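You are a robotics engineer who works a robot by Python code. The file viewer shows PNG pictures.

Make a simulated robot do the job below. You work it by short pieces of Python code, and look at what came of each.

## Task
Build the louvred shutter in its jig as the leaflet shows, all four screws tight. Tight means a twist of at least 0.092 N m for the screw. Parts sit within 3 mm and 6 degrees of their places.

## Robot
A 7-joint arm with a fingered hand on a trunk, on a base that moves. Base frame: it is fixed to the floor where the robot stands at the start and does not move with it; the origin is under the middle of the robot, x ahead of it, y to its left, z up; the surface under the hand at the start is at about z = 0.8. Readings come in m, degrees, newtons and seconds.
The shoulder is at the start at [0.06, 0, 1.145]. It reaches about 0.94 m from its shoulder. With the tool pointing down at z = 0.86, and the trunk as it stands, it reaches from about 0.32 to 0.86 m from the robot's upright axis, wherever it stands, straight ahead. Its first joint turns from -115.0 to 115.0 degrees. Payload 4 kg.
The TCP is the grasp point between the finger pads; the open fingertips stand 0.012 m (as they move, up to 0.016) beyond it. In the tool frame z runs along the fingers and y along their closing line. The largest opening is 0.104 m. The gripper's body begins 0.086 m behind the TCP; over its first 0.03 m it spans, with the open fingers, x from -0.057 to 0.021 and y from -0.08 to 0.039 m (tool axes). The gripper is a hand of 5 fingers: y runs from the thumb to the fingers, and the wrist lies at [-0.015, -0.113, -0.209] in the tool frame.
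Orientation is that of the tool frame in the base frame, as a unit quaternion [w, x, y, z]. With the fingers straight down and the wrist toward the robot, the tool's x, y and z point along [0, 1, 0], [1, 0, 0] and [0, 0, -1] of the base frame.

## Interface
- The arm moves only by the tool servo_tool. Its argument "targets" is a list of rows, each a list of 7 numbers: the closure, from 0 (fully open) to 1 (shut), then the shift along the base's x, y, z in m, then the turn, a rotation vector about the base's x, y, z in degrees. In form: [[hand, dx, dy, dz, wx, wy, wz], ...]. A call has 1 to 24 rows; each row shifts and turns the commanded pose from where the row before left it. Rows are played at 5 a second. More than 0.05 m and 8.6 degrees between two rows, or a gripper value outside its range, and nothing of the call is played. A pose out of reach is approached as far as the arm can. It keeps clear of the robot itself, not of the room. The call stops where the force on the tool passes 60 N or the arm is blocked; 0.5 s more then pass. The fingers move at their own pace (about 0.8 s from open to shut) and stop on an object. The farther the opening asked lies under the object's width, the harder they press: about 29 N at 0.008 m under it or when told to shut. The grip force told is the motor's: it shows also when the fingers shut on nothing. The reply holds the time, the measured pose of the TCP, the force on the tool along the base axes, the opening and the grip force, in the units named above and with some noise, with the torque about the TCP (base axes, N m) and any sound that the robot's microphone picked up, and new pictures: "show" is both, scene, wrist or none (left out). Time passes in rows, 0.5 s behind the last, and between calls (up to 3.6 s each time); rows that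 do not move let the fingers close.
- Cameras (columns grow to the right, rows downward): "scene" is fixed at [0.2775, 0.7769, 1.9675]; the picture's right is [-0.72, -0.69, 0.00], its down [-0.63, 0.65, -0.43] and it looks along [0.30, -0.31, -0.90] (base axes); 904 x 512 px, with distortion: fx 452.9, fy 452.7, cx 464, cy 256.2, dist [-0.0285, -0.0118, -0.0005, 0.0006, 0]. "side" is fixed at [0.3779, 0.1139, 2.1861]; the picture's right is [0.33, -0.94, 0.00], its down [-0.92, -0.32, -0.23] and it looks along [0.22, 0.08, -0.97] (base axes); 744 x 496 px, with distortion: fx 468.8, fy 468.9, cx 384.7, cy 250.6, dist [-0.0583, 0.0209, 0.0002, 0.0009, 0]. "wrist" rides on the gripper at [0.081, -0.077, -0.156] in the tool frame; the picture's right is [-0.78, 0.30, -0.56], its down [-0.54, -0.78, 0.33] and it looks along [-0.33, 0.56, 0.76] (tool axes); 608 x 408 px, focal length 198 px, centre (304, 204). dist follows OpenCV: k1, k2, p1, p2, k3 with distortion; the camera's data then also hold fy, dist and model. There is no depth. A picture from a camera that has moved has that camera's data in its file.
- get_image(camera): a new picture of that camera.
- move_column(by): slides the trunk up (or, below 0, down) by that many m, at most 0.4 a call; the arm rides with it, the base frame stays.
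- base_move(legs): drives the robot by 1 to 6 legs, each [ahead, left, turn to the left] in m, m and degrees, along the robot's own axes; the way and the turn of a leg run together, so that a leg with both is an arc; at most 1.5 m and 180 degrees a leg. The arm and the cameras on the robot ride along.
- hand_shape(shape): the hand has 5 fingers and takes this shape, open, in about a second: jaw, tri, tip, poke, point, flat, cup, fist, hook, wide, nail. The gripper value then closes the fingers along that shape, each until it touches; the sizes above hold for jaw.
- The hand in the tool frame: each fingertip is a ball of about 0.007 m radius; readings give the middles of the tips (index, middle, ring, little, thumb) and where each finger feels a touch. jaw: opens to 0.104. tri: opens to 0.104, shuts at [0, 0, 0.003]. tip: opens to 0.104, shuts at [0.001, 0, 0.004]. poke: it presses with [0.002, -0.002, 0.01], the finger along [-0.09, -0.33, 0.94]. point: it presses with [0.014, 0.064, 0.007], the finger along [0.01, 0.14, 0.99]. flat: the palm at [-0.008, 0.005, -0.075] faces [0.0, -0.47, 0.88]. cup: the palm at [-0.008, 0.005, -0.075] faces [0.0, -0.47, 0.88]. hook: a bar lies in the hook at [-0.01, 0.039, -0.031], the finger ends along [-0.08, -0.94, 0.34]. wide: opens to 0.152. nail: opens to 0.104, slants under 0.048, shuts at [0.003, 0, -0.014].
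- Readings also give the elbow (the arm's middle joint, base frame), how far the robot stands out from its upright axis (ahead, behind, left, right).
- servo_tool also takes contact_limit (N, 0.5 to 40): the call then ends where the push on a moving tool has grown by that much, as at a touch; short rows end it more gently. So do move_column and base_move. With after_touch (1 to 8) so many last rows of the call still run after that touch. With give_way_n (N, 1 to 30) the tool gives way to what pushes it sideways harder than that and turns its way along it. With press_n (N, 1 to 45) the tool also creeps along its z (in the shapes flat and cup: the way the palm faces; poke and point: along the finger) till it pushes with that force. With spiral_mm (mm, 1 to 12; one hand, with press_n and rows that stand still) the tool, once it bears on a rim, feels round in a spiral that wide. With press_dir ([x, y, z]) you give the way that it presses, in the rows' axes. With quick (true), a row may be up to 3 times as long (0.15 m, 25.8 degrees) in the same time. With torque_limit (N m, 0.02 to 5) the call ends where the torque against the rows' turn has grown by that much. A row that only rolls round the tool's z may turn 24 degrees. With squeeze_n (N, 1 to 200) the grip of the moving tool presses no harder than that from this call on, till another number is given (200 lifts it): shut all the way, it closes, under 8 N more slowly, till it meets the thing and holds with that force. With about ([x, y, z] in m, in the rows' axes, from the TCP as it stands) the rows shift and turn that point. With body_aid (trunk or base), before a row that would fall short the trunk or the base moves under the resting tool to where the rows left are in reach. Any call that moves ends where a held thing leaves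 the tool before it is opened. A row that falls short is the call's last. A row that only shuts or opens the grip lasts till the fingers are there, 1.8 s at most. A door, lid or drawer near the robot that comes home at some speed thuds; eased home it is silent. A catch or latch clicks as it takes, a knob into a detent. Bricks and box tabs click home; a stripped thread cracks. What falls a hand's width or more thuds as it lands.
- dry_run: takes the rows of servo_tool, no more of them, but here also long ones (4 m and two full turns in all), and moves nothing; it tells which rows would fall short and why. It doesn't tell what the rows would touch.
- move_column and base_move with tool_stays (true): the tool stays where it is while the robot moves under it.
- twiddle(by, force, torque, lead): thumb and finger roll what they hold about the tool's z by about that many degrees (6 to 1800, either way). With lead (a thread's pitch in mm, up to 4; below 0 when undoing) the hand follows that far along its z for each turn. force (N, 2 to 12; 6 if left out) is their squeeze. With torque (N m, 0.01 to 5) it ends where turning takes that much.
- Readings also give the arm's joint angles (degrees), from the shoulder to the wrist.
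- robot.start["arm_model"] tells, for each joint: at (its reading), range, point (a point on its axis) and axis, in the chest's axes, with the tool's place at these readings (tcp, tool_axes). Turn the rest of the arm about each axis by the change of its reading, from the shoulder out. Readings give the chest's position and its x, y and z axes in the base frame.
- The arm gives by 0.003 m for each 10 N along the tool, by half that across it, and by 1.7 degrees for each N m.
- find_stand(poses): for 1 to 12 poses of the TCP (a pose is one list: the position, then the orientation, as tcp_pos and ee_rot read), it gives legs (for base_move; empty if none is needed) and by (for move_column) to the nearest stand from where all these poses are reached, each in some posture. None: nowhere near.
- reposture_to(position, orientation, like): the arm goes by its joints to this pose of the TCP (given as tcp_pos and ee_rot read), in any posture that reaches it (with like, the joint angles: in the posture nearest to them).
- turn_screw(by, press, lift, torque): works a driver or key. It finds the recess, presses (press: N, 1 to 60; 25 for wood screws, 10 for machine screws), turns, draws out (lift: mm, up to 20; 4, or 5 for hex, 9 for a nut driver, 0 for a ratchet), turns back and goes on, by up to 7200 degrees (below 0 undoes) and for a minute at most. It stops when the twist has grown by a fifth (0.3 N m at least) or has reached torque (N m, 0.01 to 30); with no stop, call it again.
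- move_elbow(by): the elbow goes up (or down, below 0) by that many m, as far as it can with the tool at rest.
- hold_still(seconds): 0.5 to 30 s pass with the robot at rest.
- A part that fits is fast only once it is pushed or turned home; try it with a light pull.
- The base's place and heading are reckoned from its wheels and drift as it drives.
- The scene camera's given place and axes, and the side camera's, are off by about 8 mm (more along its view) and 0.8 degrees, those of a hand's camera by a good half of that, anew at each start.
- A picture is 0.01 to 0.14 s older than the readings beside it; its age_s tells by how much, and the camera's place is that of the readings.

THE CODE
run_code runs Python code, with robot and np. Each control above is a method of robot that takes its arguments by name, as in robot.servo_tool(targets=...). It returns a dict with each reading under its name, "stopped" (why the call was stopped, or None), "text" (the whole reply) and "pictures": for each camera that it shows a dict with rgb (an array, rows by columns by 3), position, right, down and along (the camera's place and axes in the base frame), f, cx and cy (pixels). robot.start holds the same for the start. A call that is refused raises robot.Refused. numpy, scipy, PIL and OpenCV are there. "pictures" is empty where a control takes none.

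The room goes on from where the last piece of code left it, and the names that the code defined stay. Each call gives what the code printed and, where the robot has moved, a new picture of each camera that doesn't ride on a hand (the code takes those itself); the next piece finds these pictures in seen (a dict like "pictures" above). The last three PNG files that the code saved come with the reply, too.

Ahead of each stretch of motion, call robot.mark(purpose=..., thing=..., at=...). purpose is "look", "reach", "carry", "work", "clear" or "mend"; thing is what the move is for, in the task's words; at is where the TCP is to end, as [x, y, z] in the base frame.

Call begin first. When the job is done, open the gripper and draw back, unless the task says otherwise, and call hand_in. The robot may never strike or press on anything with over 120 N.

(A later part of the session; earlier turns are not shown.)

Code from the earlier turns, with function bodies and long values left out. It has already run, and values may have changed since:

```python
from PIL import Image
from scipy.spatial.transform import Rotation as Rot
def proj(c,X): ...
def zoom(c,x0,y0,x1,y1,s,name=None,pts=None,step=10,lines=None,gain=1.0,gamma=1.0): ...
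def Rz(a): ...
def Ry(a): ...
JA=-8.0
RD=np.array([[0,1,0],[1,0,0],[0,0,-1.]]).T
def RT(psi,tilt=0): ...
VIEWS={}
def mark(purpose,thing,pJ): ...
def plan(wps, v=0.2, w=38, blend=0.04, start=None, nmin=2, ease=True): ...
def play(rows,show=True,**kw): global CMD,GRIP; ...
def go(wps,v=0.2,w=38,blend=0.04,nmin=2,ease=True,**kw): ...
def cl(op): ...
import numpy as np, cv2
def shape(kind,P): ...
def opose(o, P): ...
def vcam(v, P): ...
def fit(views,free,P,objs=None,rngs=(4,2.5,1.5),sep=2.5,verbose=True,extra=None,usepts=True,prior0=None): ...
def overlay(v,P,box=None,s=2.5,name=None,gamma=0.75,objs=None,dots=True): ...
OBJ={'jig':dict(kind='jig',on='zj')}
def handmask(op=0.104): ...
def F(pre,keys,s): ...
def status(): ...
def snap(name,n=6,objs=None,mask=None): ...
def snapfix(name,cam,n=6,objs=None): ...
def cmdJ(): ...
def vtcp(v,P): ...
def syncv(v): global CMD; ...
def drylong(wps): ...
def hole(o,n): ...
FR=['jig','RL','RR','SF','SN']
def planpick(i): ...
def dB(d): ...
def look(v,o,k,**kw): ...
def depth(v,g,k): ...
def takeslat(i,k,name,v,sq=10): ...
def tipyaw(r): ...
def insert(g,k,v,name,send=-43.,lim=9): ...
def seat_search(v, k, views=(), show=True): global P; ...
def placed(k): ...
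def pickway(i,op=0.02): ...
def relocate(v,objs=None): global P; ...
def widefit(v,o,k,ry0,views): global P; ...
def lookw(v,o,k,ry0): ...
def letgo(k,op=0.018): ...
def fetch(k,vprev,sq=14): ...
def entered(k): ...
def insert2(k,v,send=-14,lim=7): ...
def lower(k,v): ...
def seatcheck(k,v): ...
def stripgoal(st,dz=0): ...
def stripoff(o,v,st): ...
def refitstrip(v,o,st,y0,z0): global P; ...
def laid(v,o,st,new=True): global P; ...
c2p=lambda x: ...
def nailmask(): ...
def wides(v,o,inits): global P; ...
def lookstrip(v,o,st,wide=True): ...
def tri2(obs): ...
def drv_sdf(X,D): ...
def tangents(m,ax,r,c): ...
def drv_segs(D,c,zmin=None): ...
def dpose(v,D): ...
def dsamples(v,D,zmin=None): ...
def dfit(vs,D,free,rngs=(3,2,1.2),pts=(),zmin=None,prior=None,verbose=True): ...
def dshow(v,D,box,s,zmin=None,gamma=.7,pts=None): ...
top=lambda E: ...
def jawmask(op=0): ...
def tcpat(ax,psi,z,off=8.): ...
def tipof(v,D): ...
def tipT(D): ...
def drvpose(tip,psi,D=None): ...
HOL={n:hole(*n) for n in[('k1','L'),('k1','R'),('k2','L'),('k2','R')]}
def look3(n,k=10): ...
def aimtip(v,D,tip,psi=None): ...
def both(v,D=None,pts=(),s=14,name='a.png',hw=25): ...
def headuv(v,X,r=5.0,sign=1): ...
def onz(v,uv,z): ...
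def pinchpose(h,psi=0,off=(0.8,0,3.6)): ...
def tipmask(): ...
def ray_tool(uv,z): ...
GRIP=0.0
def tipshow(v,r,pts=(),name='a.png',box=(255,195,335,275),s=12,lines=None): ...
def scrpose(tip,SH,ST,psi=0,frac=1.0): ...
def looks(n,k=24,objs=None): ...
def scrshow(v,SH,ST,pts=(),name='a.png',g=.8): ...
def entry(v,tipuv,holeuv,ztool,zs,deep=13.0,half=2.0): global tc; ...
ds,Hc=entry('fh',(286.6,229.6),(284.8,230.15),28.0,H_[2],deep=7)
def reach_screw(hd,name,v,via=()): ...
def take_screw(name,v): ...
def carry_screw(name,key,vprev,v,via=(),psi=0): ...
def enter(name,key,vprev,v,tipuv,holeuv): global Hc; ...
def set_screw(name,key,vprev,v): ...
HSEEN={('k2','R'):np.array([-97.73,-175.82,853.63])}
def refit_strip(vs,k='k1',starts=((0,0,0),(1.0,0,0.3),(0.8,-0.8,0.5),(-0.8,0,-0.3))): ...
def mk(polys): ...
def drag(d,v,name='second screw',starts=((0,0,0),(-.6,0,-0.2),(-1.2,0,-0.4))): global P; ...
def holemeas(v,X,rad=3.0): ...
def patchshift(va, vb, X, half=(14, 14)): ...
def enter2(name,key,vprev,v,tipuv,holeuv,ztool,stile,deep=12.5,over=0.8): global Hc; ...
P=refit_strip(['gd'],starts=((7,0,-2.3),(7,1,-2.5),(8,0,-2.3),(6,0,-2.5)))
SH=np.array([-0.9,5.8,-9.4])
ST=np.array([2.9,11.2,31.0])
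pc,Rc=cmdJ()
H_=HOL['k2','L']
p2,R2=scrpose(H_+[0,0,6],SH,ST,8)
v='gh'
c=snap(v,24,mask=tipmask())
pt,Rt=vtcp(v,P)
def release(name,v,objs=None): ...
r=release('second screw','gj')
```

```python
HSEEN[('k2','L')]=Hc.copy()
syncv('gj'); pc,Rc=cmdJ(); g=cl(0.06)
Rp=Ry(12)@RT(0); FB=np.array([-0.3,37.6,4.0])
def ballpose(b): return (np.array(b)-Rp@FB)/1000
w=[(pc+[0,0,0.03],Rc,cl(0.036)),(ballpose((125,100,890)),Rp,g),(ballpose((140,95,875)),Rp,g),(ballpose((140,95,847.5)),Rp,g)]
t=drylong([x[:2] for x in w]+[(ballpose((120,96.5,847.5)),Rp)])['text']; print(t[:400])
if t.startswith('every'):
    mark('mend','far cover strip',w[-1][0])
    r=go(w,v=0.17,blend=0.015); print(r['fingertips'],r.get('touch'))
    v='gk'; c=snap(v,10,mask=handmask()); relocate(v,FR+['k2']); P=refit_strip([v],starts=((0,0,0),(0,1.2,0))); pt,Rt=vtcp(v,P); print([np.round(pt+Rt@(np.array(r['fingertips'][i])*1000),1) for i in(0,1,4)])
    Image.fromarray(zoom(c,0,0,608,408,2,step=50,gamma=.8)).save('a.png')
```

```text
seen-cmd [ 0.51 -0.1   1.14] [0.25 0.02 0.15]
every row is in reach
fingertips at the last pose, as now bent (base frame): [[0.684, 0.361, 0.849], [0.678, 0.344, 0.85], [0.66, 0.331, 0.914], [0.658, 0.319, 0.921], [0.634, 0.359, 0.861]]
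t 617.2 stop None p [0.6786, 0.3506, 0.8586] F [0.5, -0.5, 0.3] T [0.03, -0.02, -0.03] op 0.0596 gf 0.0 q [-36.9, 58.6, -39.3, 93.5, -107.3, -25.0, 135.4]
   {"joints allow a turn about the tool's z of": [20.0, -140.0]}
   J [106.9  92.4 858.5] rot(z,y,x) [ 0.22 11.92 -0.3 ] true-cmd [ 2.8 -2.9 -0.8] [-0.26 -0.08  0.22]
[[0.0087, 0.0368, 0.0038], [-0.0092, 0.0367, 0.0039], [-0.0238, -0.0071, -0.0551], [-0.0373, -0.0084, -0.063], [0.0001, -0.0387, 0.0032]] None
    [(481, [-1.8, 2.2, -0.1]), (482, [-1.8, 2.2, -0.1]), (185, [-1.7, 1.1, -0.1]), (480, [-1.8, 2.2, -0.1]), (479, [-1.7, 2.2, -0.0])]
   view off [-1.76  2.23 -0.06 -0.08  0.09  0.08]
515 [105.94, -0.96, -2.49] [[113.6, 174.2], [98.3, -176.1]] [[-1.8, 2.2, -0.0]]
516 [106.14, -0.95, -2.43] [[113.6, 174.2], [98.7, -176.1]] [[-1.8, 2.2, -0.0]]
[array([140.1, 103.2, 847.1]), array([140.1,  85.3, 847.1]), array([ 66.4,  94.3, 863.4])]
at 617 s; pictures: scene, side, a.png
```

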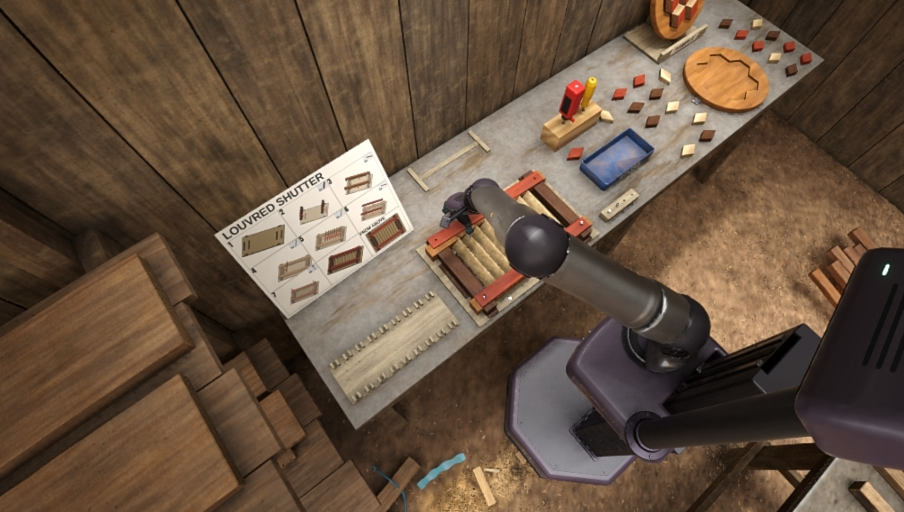

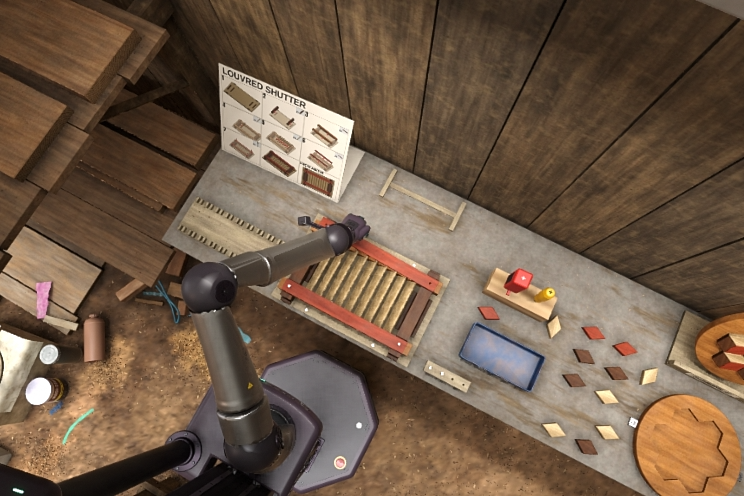

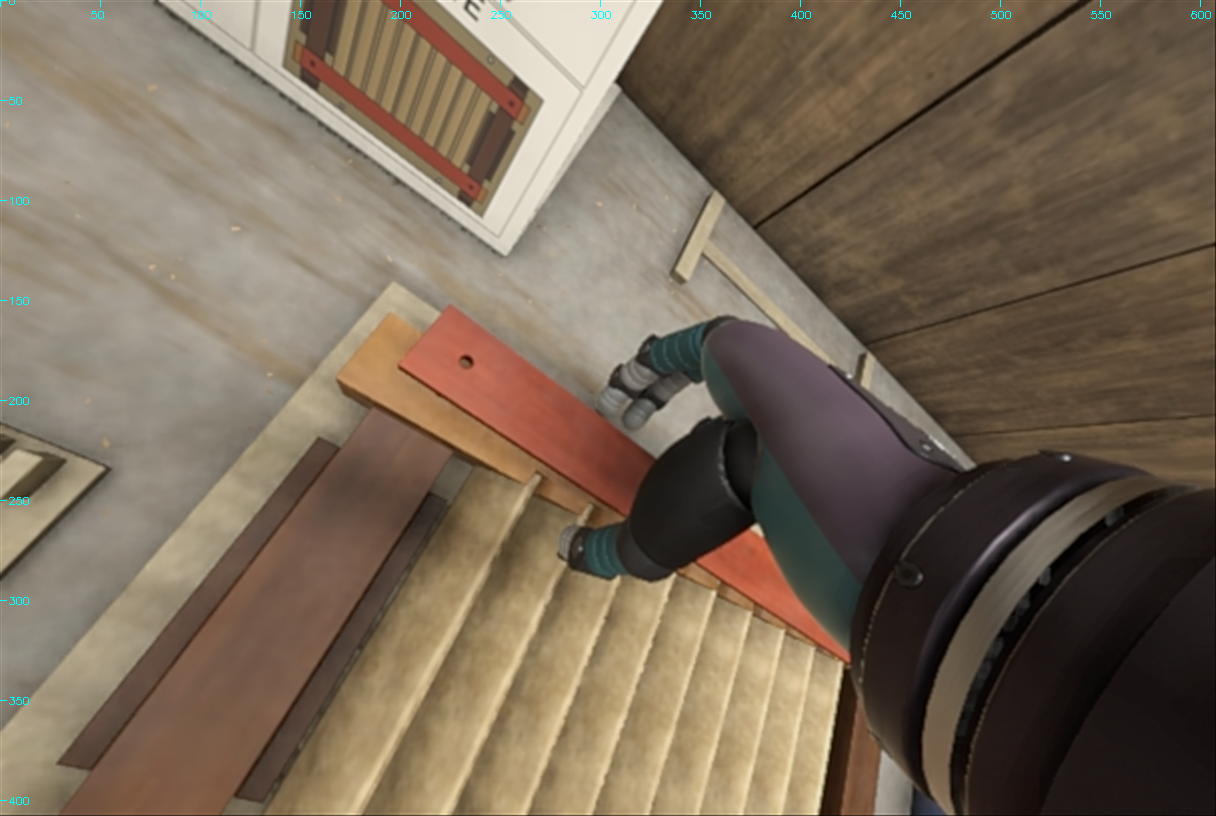

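```python
pc,Rc=cmdJ()
w=[(pc+[-0.0055,0,0.0008],Rc,None),(pc+[-0.0165,0.0012,0.0008],Rc,None)]
mark('mend','far cover strip',w[-1][0])
rows=plan(w,v=0.018,ease=False,blend=0)+[[GRIP,*map(float,dB([-0.001,0,0])),0,0,0]]*4
r=play(rows,contact_limit=3); print(r['fingertips'],r.get('touch'))
v='gl'; c=snap(v,12,mask=handmask()); d=snapfix(v+'D','side',8); s=snapfix(v+'S','scene',8)
relocate(v,FR+['k2'])
P['k1.x'],P['k1.y'],P['k1.a']=98.8,0,0
P=refit_strip([v],starts=((0,0,0),(0.7,0,0.3),(-0.5,0,-.3),(0,1.2,0))); pt,Rt=vtcp(v,P); print([np.round(pt+Rt@(np.array(r['fingertips'][i])*1000),1) for i in(0,1,4)])
print('L',holemeas(v,hole('k1','L')),hole('SF','L'))
for k in(('k1','L'),('k1','R')): print(k,patchshift('S1',v+'S',np.array([99,175.3*(1 if k[1]=='L' else -1)-.7,853.4]),(9,9)),patchshift('D1',v+'D',np.array([99,175.3*(1 if k[1]=='L' else -1)-.7,853.4]),(9,9)))
Image.fromarray(zoom(c,150,120,450,350,4,step=50,gamma=.8)).save('a.png')
```

```text
t 619.6 stop None p [0.6582, 0.3557, 0.8591] F [3.0, -0.7, 1.0] T [-0.01, -0.07, -0.02] op 0.0619 gf 0.0 q [-37.5, 56.0, -37.7, 98.1, -104.6, -22.3, 131.3]
   {'touch': [[0.0079, 0.0328, 0.0052], [-0.0084, 0.0324, 0.0048], None, None, None], "joints allow a turn about the tool's z of": [20.0, -160.0]}
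   J [ 83.4  95.4 859.7] rot(z,y,x) [ 0.23 11.9  -0.35] true-cmd [-0.2 -1.1 -0.3] [-0.3  -0.1   0.22]
[[0.0085, 0.0392, 0.004], [-0.0085, 0.0392, 0.0033], [-0.0238, -0.0071, -0.0551], [-0.0373, -0.0084, -0.063], [0.0001, -0.0387, 0.0032]] [[0.0079, 0.0328, 0.0052], [-0.0084, 0.0324, 0.0048], None, None, None]
    [(497, [0.6, 0.7, -1.0]), (497, [0.6, 0.7, -1.0]), (497, [0.6, 0.7, -0.9]), (493, [0.4, 0.7, -1.1]), (497, [0.7, 0.6, -0.8])]
   view off [ 0.6   0.67 -0.95 -0.05 -0.01  0.05]
545 [98.47, -0.34, 0.17] [[97.9, 175.0], [99.0, -175.6]] [[0.8, 0.6, -0.8]]
543 [98.9, -0.36, 0.31] [[98.0, 174.9], [99.8, -175.7]] [[0.8, 0.6, -0.7]]
545 [98.11, -0.29, 0.06] [[97.9, 175.0], [98.3, -175.6]] [[0.8, 0.6, -0.8]]
543 [98.43, -0.23, 0.16] [[97.9, 175.1], [98.9, -175.5]] [[0.8, 0.6, -0.8]]
[array([121.7, 104.6, 846.9]), array([122. ,  87.6, 847.7]), array([ 45.7,  95.9, 863.8])]
L (array([ 98.17381281, 174.3117508 ]), np.float64(5.50019741308505)) [ 99.00193516 175.56077672 845.61690624]
('k1', 'L') (array([-1.77, -0.51]), 3.0) (array([-1.46,  0.2 ]), 8.9)
('k1', 'R') (array([-1.72, -0.42]), 1.6) (array([-1.05, -0.15]), 3.7)
at 620 s; pictures: scene, side, a.png
```

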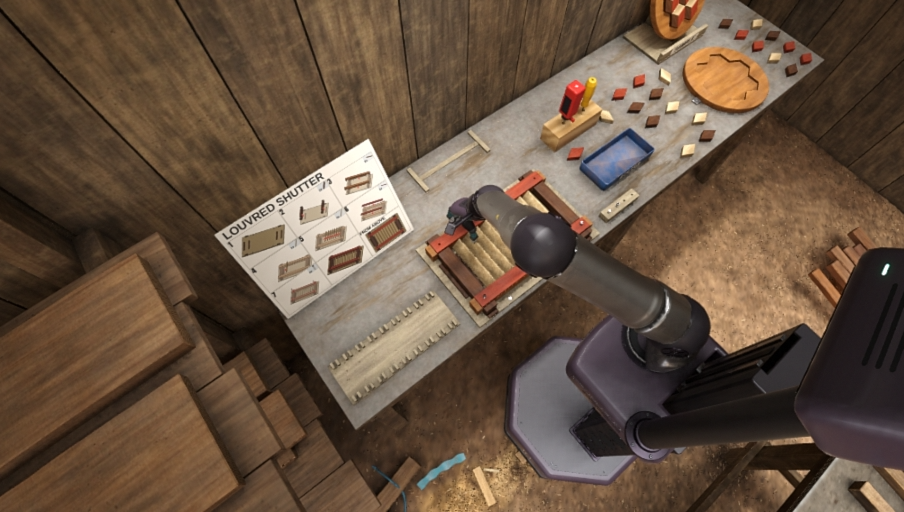

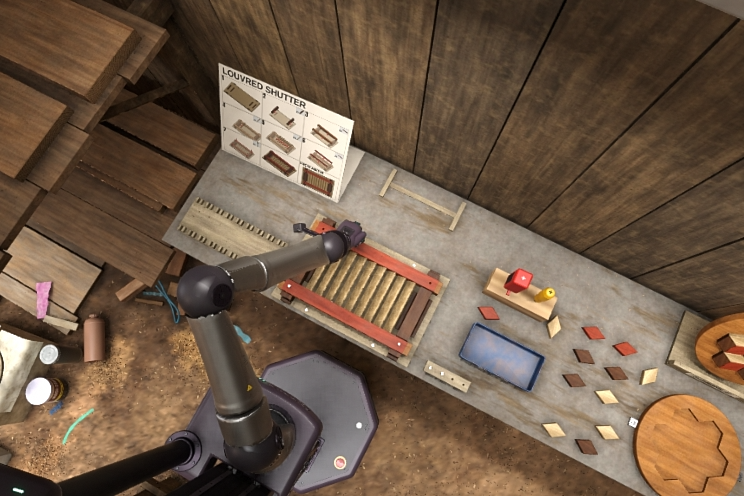

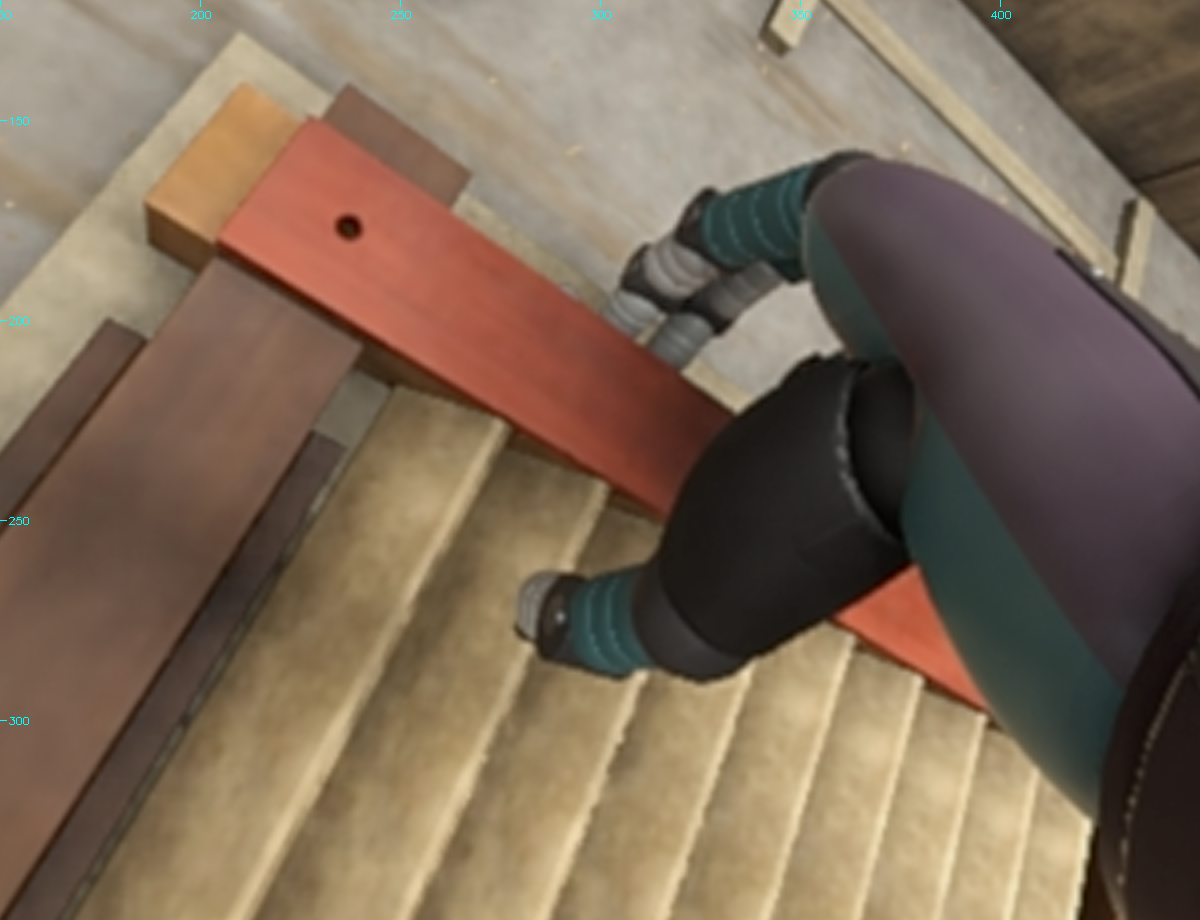

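```python
import inspect
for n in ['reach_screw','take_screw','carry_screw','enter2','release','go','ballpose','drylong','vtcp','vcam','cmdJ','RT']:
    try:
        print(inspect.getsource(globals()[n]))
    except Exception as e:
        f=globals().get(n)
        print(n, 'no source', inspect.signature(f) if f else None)
status(); print(cmdJ()); print(SH,ST,GRIP)
```

```text
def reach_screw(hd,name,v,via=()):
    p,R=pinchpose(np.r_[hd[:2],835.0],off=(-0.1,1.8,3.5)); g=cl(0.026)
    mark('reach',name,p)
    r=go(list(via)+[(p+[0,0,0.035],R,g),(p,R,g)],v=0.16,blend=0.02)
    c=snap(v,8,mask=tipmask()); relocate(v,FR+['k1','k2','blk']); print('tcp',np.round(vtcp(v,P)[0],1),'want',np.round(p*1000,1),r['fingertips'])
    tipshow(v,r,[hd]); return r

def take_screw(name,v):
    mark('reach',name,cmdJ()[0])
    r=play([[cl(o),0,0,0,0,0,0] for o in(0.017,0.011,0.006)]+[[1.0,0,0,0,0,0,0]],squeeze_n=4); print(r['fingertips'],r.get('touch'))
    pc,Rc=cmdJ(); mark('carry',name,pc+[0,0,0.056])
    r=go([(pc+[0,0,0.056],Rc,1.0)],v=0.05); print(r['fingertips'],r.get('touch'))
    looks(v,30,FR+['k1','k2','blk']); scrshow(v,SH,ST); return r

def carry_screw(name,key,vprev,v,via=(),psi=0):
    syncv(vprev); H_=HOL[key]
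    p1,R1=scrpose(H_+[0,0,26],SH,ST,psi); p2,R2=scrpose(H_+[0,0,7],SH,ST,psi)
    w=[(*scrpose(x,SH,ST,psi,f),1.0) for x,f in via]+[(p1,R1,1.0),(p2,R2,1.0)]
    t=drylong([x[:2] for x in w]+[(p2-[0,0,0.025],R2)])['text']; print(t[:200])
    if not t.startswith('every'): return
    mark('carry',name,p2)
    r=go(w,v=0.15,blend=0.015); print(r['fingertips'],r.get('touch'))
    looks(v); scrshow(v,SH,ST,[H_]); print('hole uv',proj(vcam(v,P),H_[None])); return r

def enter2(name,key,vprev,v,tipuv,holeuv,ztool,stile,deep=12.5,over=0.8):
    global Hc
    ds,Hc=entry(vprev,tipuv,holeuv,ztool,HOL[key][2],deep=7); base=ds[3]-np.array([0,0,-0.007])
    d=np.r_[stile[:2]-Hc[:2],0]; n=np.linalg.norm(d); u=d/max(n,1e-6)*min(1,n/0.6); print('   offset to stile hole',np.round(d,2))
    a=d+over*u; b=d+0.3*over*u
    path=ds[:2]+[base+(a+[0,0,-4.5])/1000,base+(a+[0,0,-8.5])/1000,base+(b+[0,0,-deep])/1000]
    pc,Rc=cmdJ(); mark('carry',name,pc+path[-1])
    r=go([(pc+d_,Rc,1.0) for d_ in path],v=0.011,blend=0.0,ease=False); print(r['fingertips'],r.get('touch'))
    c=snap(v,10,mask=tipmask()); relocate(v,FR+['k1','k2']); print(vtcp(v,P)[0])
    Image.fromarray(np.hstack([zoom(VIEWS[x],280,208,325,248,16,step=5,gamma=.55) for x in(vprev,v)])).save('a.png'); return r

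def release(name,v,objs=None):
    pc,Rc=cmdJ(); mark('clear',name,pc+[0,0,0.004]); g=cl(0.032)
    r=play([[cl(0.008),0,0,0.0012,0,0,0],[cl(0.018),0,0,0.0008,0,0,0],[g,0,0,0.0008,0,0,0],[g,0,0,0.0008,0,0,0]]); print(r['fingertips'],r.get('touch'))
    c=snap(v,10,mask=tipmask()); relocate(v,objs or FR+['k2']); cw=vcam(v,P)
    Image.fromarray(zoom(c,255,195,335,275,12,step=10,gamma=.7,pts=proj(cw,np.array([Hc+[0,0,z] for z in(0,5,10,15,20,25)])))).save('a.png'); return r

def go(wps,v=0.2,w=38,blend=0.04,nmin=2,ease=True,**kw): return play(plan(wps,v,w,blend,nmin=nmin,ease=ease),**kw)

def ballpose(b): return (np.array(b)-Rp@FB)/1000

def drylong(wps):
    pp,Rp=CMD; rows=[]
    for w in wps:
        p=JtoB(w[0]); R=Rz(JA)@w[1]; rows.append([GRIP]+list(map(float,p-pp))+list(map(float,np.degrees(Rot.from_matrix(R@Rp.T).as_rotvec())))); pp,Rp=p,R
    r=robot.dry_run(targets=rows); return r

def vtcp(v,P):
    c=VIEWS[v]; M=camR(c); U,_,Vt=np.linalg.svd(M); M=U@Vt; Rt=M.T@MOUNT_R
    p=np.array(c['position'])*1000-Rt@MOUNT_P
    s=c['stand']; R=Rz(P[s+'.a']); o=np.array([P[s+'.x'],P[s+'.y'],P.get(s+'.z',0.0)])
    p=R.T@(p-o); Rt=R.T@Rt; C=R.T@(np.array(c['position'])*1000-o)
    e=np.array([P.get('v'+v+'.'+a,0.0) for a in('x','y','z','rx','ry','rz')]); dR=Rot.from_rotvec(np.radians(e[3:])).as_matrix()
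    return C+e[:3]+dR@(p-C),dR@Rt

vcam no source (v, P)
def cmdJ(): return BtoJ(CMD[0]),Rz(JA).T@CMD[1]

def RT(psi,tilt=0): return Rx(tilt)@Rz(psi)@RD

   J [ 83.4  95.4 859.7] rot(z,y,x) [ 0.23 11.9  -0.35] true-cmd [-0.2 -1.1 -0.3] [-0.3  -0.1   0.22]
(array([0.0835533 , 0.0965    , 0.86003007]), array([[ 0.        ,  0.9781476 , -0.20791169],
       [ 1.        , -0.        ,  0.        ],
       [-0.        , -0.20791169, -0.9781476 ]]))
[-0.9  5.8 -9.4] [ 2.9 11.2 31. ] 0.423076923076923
at 620 s; pictures: none, as the robot has not moved
```

```python
pc,Rc=cmdJ(); end=np.array([0.080,0.090,0.905])
mark('clear','far cover strip',end)
r=go([(pc+[0.006,0,0.002],Rc,GRIP),(pc+[0.006,0,0.025],Rc,GRIP),(end,RT(0),GRIP)],v=0.07,blend=0.008)
c=snap('gm',24,mask=tipmask()); s=snapfix('gmS','scene',24); s['tcpview']='gm'; d=snapfix('gmD','side',24); d['tcpview']='gm'
relocate('gm',FR+['k2'])
Image.fromarray(cv2.resize(VIEWS['gm']['rgb'],None,fx=2,fy=2,interpolation=cv2.INTER_CUBIC)).save('a.png')
print(FR)
```

```text
t 621.5 stop None p [0.6538, 0.3498, 0.9039] F [0.2, -0.5, 0.2] T [0.0, -0.01, 0.0] op 0.0602 gf 0.0 q [-38.3, 46.8, -35.4, 108.8, -62.4, -14.3, 86.3]
   {"joints allow a turn about the tool's z of": [180.0, -350.0]}
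   J [ 81.3  88.1 904.8] rot(z,y,x) [ 0.08  0.12 -0.33] true-cmd [ 1.3 -1.9 -0.2] [-0.33  0.12  0.08]
    [(419, [-1.0, 1.6, -0.7]), (419, [-1.0, 1.7, -0.7]), (414, [-1.1, 1.6, -0.8]), (419, [-1.0, 1.7, -0.7]), (417, [-0.9, 1.6, -0.6])]
   view off [-1.03  1.66 -0.72  0.09  0.06 -0.02]
['jig', 'RL', 'RR', 'SF', 'SN']
at 621 s; pictures: scene, side, a.png
```

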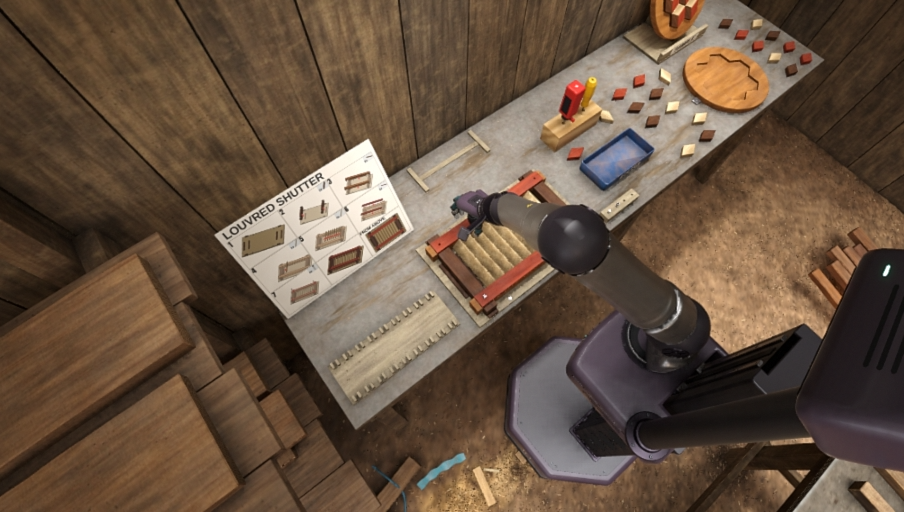

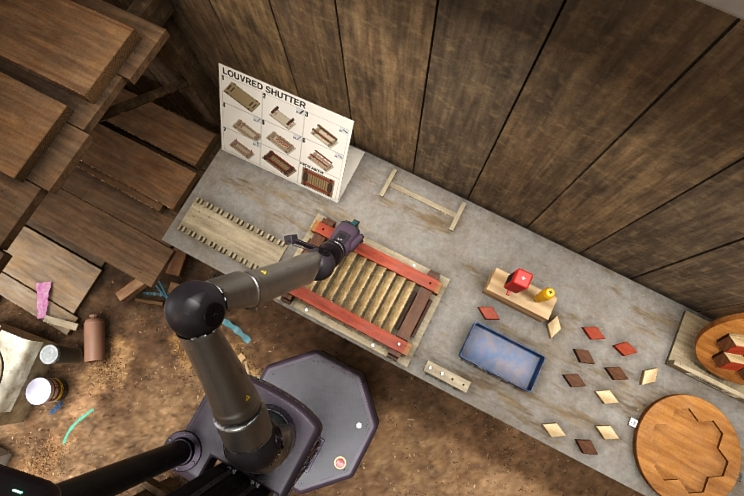

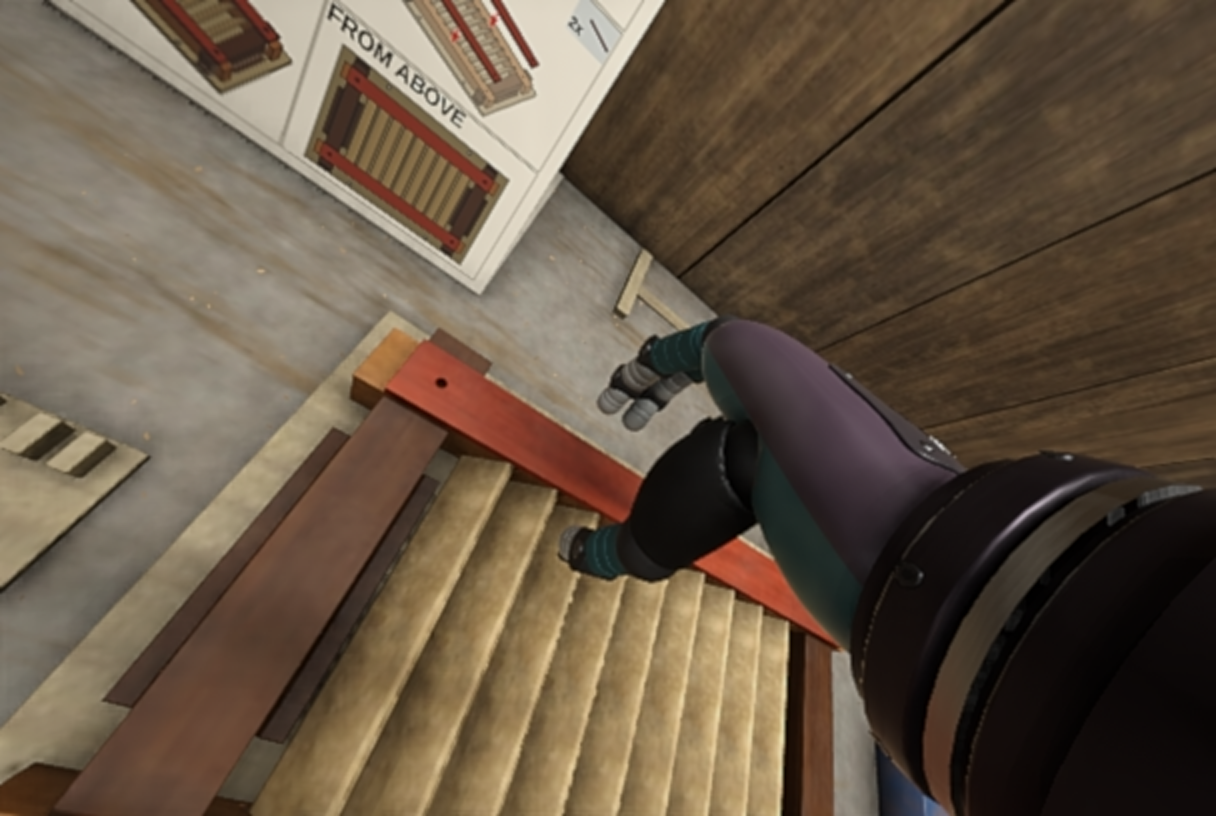

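```python
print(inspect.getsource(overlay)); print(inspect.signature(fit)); 
Q=refit_strip(['gm'],'k1')
for nm,X in (('L',(98,175,853.4)),('R',(98,-175.5,853.4))):
    print(nm,holemeas('gm',np.array(X)), patchshift('S1','gmS',np.array(X)), patchshift('D1','gmD',np.array(X)))
print({k:round(v,2) for k,v in P.items() if k.split('.')[0] in('SF','SN','k1','k2','RL','RR')})
```

```text
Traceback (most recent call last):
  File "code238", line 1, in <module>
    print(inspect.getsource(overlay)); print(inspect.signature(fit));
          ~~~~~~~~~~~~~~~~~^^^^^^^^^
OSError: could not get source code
at 621 s; pictures: none, as the robot has not moved
```

```python
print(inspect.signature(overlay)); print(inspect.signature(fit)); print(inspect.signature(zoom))
Q=refit_strip(['gm'],'k1')
for nm,X in (('L',(98,175,853.4)),('R',(98,-175.5,853.4))):
    print(nm,holemeas('gm',np.array(X)), patchshift('S1','gmS',np.array(X)), patchshift('D1','gmD',np.array(X)))
print({k:round(v,2) for k,v in P.items() if k.split('.')[0] in('SF','SN','k1','k2','RL','RR')})
```

```text
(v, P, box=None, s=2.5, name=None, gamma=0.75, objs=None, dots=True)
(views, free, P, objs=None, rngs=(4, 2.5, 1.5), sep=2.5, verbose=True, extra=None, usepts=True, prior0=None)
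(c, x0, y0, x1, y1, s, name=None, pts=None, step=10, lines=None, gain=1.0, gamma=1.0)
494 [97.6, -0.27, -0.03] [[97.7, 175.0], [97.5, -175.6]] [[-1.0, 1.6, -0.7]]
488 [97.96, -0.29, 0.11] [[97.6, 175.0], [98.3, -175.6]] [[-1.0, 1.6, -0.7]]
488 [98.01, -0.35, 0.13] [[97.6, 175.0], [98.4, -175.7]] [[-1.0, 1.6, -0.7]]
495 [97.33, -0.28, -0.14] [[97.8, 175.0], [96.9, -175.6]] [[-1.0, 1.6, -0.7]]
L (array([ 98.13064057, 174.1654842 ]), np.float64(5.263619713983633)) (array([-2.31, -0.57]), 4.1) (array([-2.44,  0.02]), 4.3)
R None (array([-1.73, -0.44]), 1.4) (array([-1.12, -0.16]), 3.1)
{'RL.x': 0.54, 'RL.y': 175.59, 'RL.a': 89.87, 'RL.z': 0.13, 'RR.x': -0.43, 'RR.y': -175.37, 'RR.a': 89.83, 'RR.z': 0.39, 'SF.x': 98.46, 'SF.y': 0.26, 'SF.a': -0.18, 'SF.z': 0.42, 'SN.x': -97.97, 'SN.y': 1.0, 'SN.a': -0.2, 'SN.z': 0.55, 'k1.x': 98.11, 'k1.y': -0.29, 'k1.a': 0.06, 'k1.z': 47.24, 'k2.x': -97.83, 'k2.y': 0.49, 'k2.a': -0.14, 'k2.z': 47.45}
at 621 s; pictures: none, as the robot has not moved
```

```python
vs=['gm','gl']
fre={**F('k1','x y',2),**F('k1','a',.6),**F('SF','x y',1.5),**F('SF','a',.4)}
for v in vs: fre.update({**F('v'+v,'x y z',1.0),**F('v'+v,'rx ry rz',.08)})
Q2=fit(vs,fre,Q,objs=FR+['k1','k2'],rngs=(2.0,1.5,1.2),sep=2.0,verbose=False,prior0={x:0 for x in fre if x.startswith('v')})
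print({k:round(Q2[k],2) for k in fre})
def holes_of(o,Q):
    p,R=opose(o,Q); return {n:np.round(p+R@h,1).tolist() for n,h in shape(OBJ[o]['kind'],Q)[2].items()}
for o in('k1','SF','RL','RR'): print(o,holes_of(o,Q2))
overlay('gm',Q2,box=(165,150,285,250),s=10,name='a.png',objs=FR+['k1'])
Image.fromarray(zoom(VIEWS['gm'],165,150,285,250,10,step=10,gamma=.6)).save('b.png')
```

```text
{'k1.x': 97.03, 'k1.y': -0.22, 'k1.a': -0.07, 'SF.x': 97.92, 'SF.y': 0.37, 'SF.a': -0.05, 'vgm.x': -1.32, 'vgm.y': 2.17, 'vgm.z': -1.33, 'vgm.rx': 0.0, 'vgm.ry': 0.05, 'vgm.rz': -0.03, 'vgl.x': 0.17, 'vgl.y': 0.93, 'vgl.z': -1.35, 'vgl.rx': -0.1, 'vgl.ry': -0.04, 'vgl.rz': 0.05}
k1 {'L': [97.2, 175.1, 853.4], 'R': [96.8, -175.5, 853.4]}
SF {'L': [98.1, 175.7, 845.6], 'R': [97.8, -174.9, 845.6], 'q0': [88.5, 121.0, 845.6], 'q1': [88.4, 89.0, 845.6], 'q2': [88.4, 57.0, 845.6], 'q3': [88.4, 25.0, 845.6], 'q4': [88.3, -7.0, 845.6], 'q5': [88.3, -39.0, 845.6], 'q6': [88.3, -71.1, 845.6], 'q7': [88.2, -103.1, 845.6], 'q8': [88.2, -135.1, 845.6]}
RL {'L': [-97.2, 175.8, 827.5], 'R': [98.3, 175.4, 827.5]}
RR {'L': [-98.2, -175.1, 827.8], 'R': [97.3, -175.7, 827.8]}
at 621 s; pictures: a.png, b.png
```

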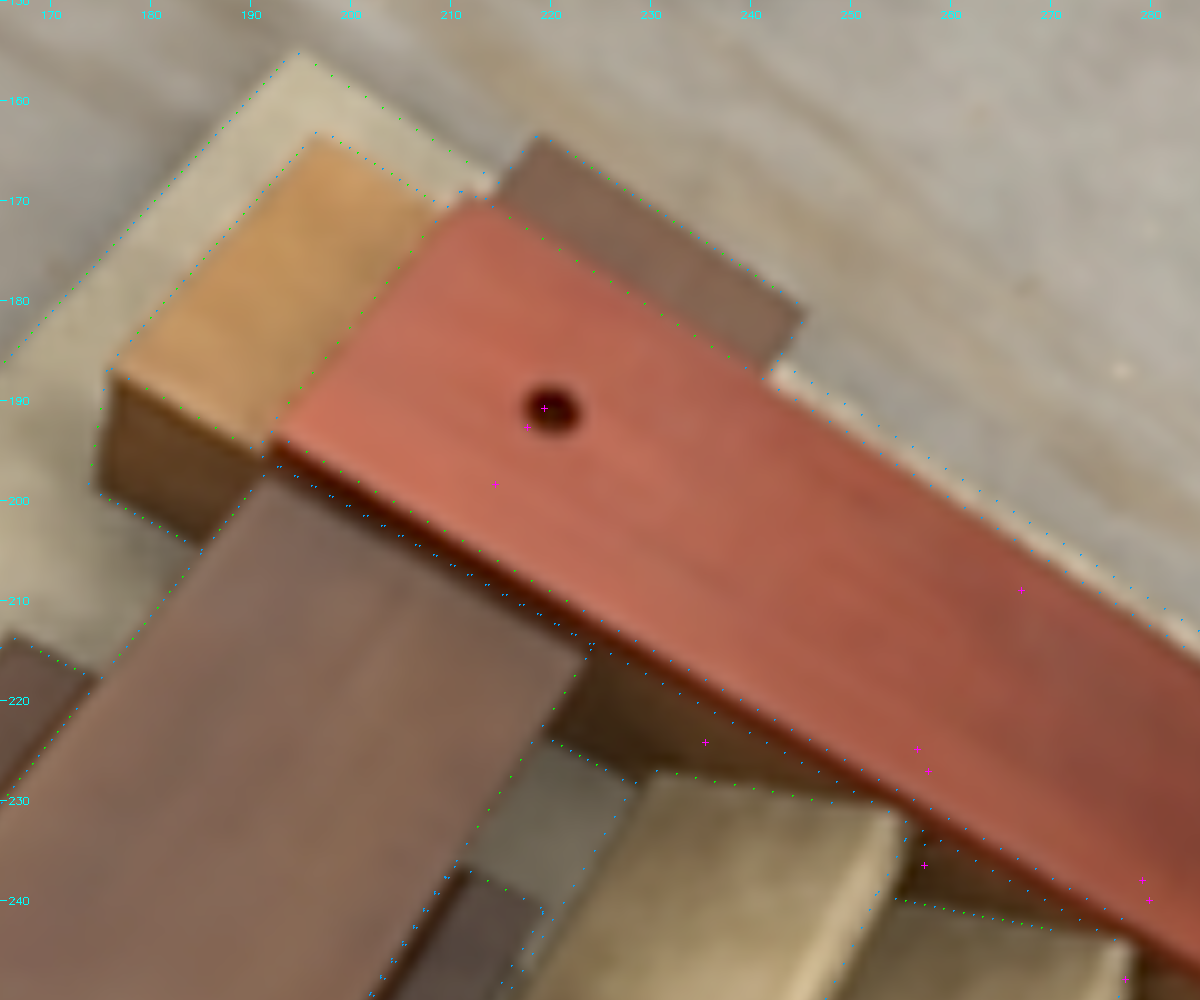

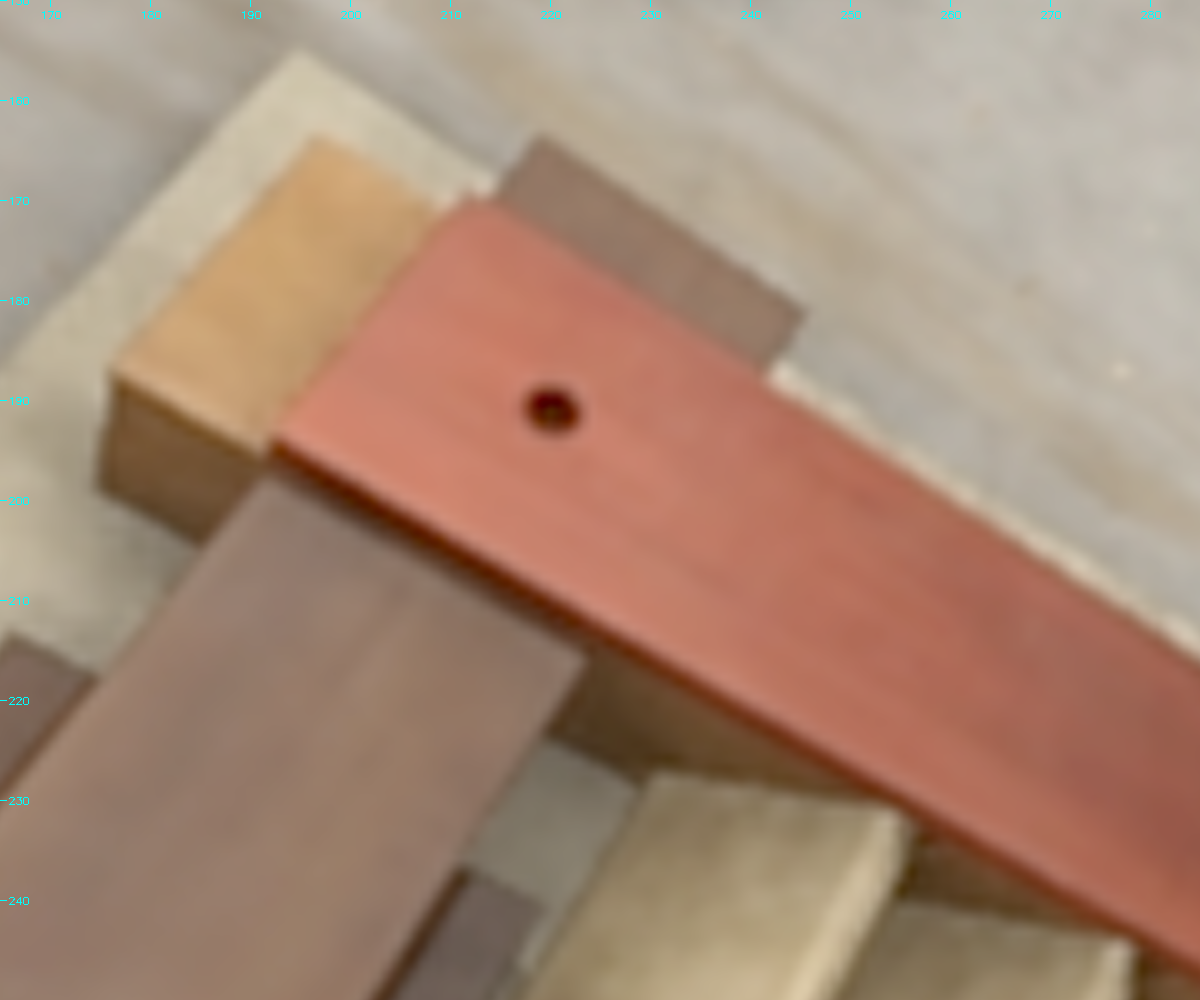

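```python
P.update({k:Q2[k] for k in('k1.x','k1.y','k1.a','SF.x','SF.y','SF.a')})
P['k1.x']+=0.3
HOL[('k1','L')]=np.array([97.8,174.7,853.4]); HOL[('k1','R')]=np.array([97.2,-175.6,853.4])
relocate('gm',FR+['k1','k2']); syncv('gm')
SH=np.array([-1.5,5.5,-10.]); ST=np.array([4,10.5,30.5])
hd3=np.array([-112.5,-318.3,839.])
r=reach_screw(hd3,'third screw','gn',via=[(np.array([-0.100,-0.285,0.903]),RT(0),cl(0.028))])
```

```text
[(522, [-1.3, 2.1, -1.2]), (522, [-1.3, 2.1, -1.2]), (472, [-1.4, 1.6, -1.2]), (522, [-1.3, 2.1, -1.3]), (522, [-1.3, 2.1, -1.2])]
   view off [-1.28  2.12 -1.25  0.01  0.05 -0.03]
   seen-cmd [-0.19  0.21 -1.54] [-0.32  0.17  0.05]
t 626.2 stop None p [0.409, -0.0327, 0.8394] F [0.1, 0.9, -0.2] T [0.02, -0.06, 0.0] op 0.0268 gf 0.0 q [18.4, 66.5, -50.5, 108.8, -68.1, -68.4, 46.7]
   {"joints allow a turn about the tool's z of": [250.0, -290.0]}
   J [-112.4 -320.7  839.9] rot(z,y,x) [ 0.01 -0.19  0.18] true-cmd [ 1.9 -2.5  1.4] [ 0.18 -0.19  0.01]
    [(461, [-2.5, 1.1, -1.4]), (460, [-2.5, 1.2, -1.4]), (480, [-2.1, 0.8, -1.8]), (459, [-2.5, 1.1, -1.4]), (331, [0.8, 1.4, -2.0])]
   view off [-2.07  0.82 -1.79  0.07 -0.12  0.03]
tcp [-114.1 -319.7  838.2] want [-114.3 -318.2  838.5] [[0.0089, 0.0202, 0.0044], [-0.0093, 0.0199, 0.0033], [-0.0251, -0.007, -0.0556], [-0.0358, -0.0082, -0.0618], [0.0002, -0.0203, 0.0028]]
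at 626 s; pictures: scene, side, a.png
```

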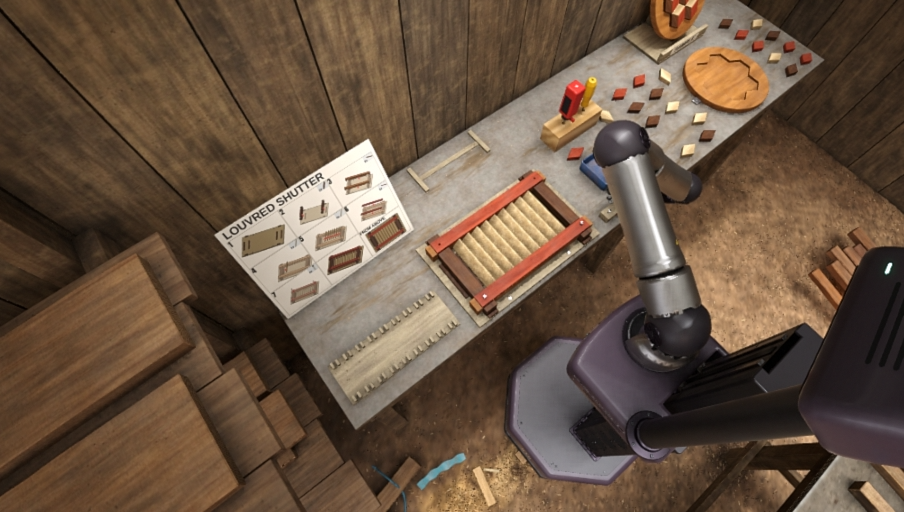

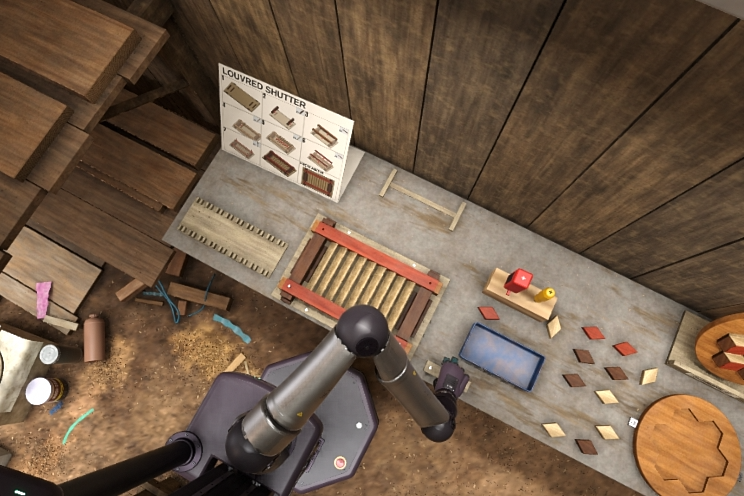

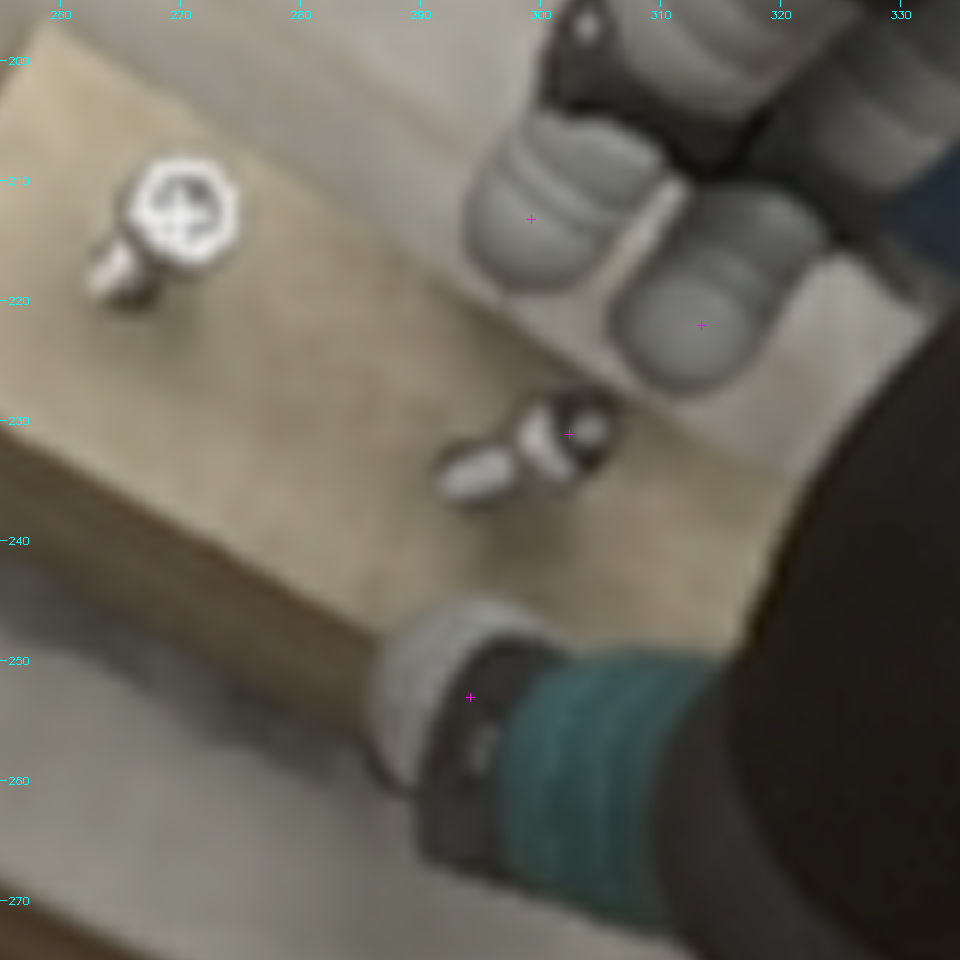

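```python
def take_screw2(name,v,d):
    d=Rz(JA)@np.array(d)/1000
    mark('reach',name,cmdJ()[0])
    r=play([[cl(0.017),*map(float,d),0,0,0]]+[[cl(o),0,0,0,0,0,0] for o in(0.011,0.006)]+[[1.0,0,0,0,0,0,0]],squeeze_n=4); print(r['fingertips'],r.get('touch'))
    pc,Rc=cmdJ(); mark('carry',name,pc+[0,0,0.056])
    r=go([(pc+[0,0,0.056],Rc,1.0)],v=0.05); print(r['fingertips'],r.get('touch'))
    looks(v,30,FR+['k1','k2','blk']); scrshow(v,SH,ST); return r
r=take_screw2('third screw','go',[-0.1,1.3,0.2])
```

```text
t 629.1 stop None p [0.4087, -0.0302, 0.8402] F [-0.9, 0.3, 0.0] T [0.0, 0.02, -0.02] op 0.0 gf 4.1 q [18.2, 66.3, -50.5, 109.2, -68.1, -68.4, 46.6]
   {'mean force': [-0.39, 0.03, 0.15], 'touch': [[0.004, 0.0047, -0.0052], [-0.0036, 0.0057, -0.0015], None, None, [-0.0006, 0.0002, 0.0014]], "joints allow a turn about the tool's z of": [250.0, -290.0]}
   J [-114.1 -318.9  840.7] rot(z,y,x) [ 0.04 -0.16  0.24] true-cmd [ 0.3 -2.   2. ] [ 0.24 -0.16  0.04]
[[0.0078, 0.0012, 0.0036], [-0.0082, 0.0047, 0.0026], [-0.0255, -0.0063, -0.0597], [-0.0366, -0.0076, -0.0656], [0.0001, -0.004, 0.002]] [[0.004, 0.0047, -0.0052], [-0.0036, 0.0057, -0.0015], None, None, [-0.0006, 0.0002, 0.0014]]
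t 631.1 stop None p [0.4094, -0.0289, 0.8961] F [-1.0, -0.8, 0.3] T [0.0, 0.02, -0.01] op 0.0 gf 3.6 q [15.1, 59.3, -56.0, 111.2, -75.2, -69.4, 51.9]
   {'touch': [[0.0019, 0.0058, -0.0089], [-0.0041, 0.0056, -0.0035], None, None, None], "joints allow a turn about the tool's z of": [250.0, -290.0]}
   J [-113.6 -319.6  896.8] rot(z,y,x) [-0.02 -0.2   0.12] true-cmd [ 0.8 -2.7  2.1] [ 0.12 -0.2  -0.02]
[[0.0078, 0.0012, 0.0036], [-0.0083, 0.0025, 0.002], [-0.025, -0.0064, -0.0626], [-0.0359, -0.0065, -0.0685], [-0.0001, -0.0036, 0.0019]] [[0.0019, 0.0058, -0.0089], [-0.0041, 0.0056, -0.0035], None, None, None]
    [(505, [-1.5, 2.1, -1.8]), (505, [-1.5, 2.1, -1.8]), (421, [-1.5, 1.3, -1.3]), (504, [-1.5, 2.1, -1.8]), (523, [-1.4, 2.1, -2.2])]
   view off [-1.45  2.07 -2.2   0.11 -0.02 -0.  ]
tcp [-115.  -317.2  894.5]
tip [-104.4 -313.1  864. ] uv [287.4 229.6] [616.6 198. ]
at 631 s; pictures: scene, side, a.png
```

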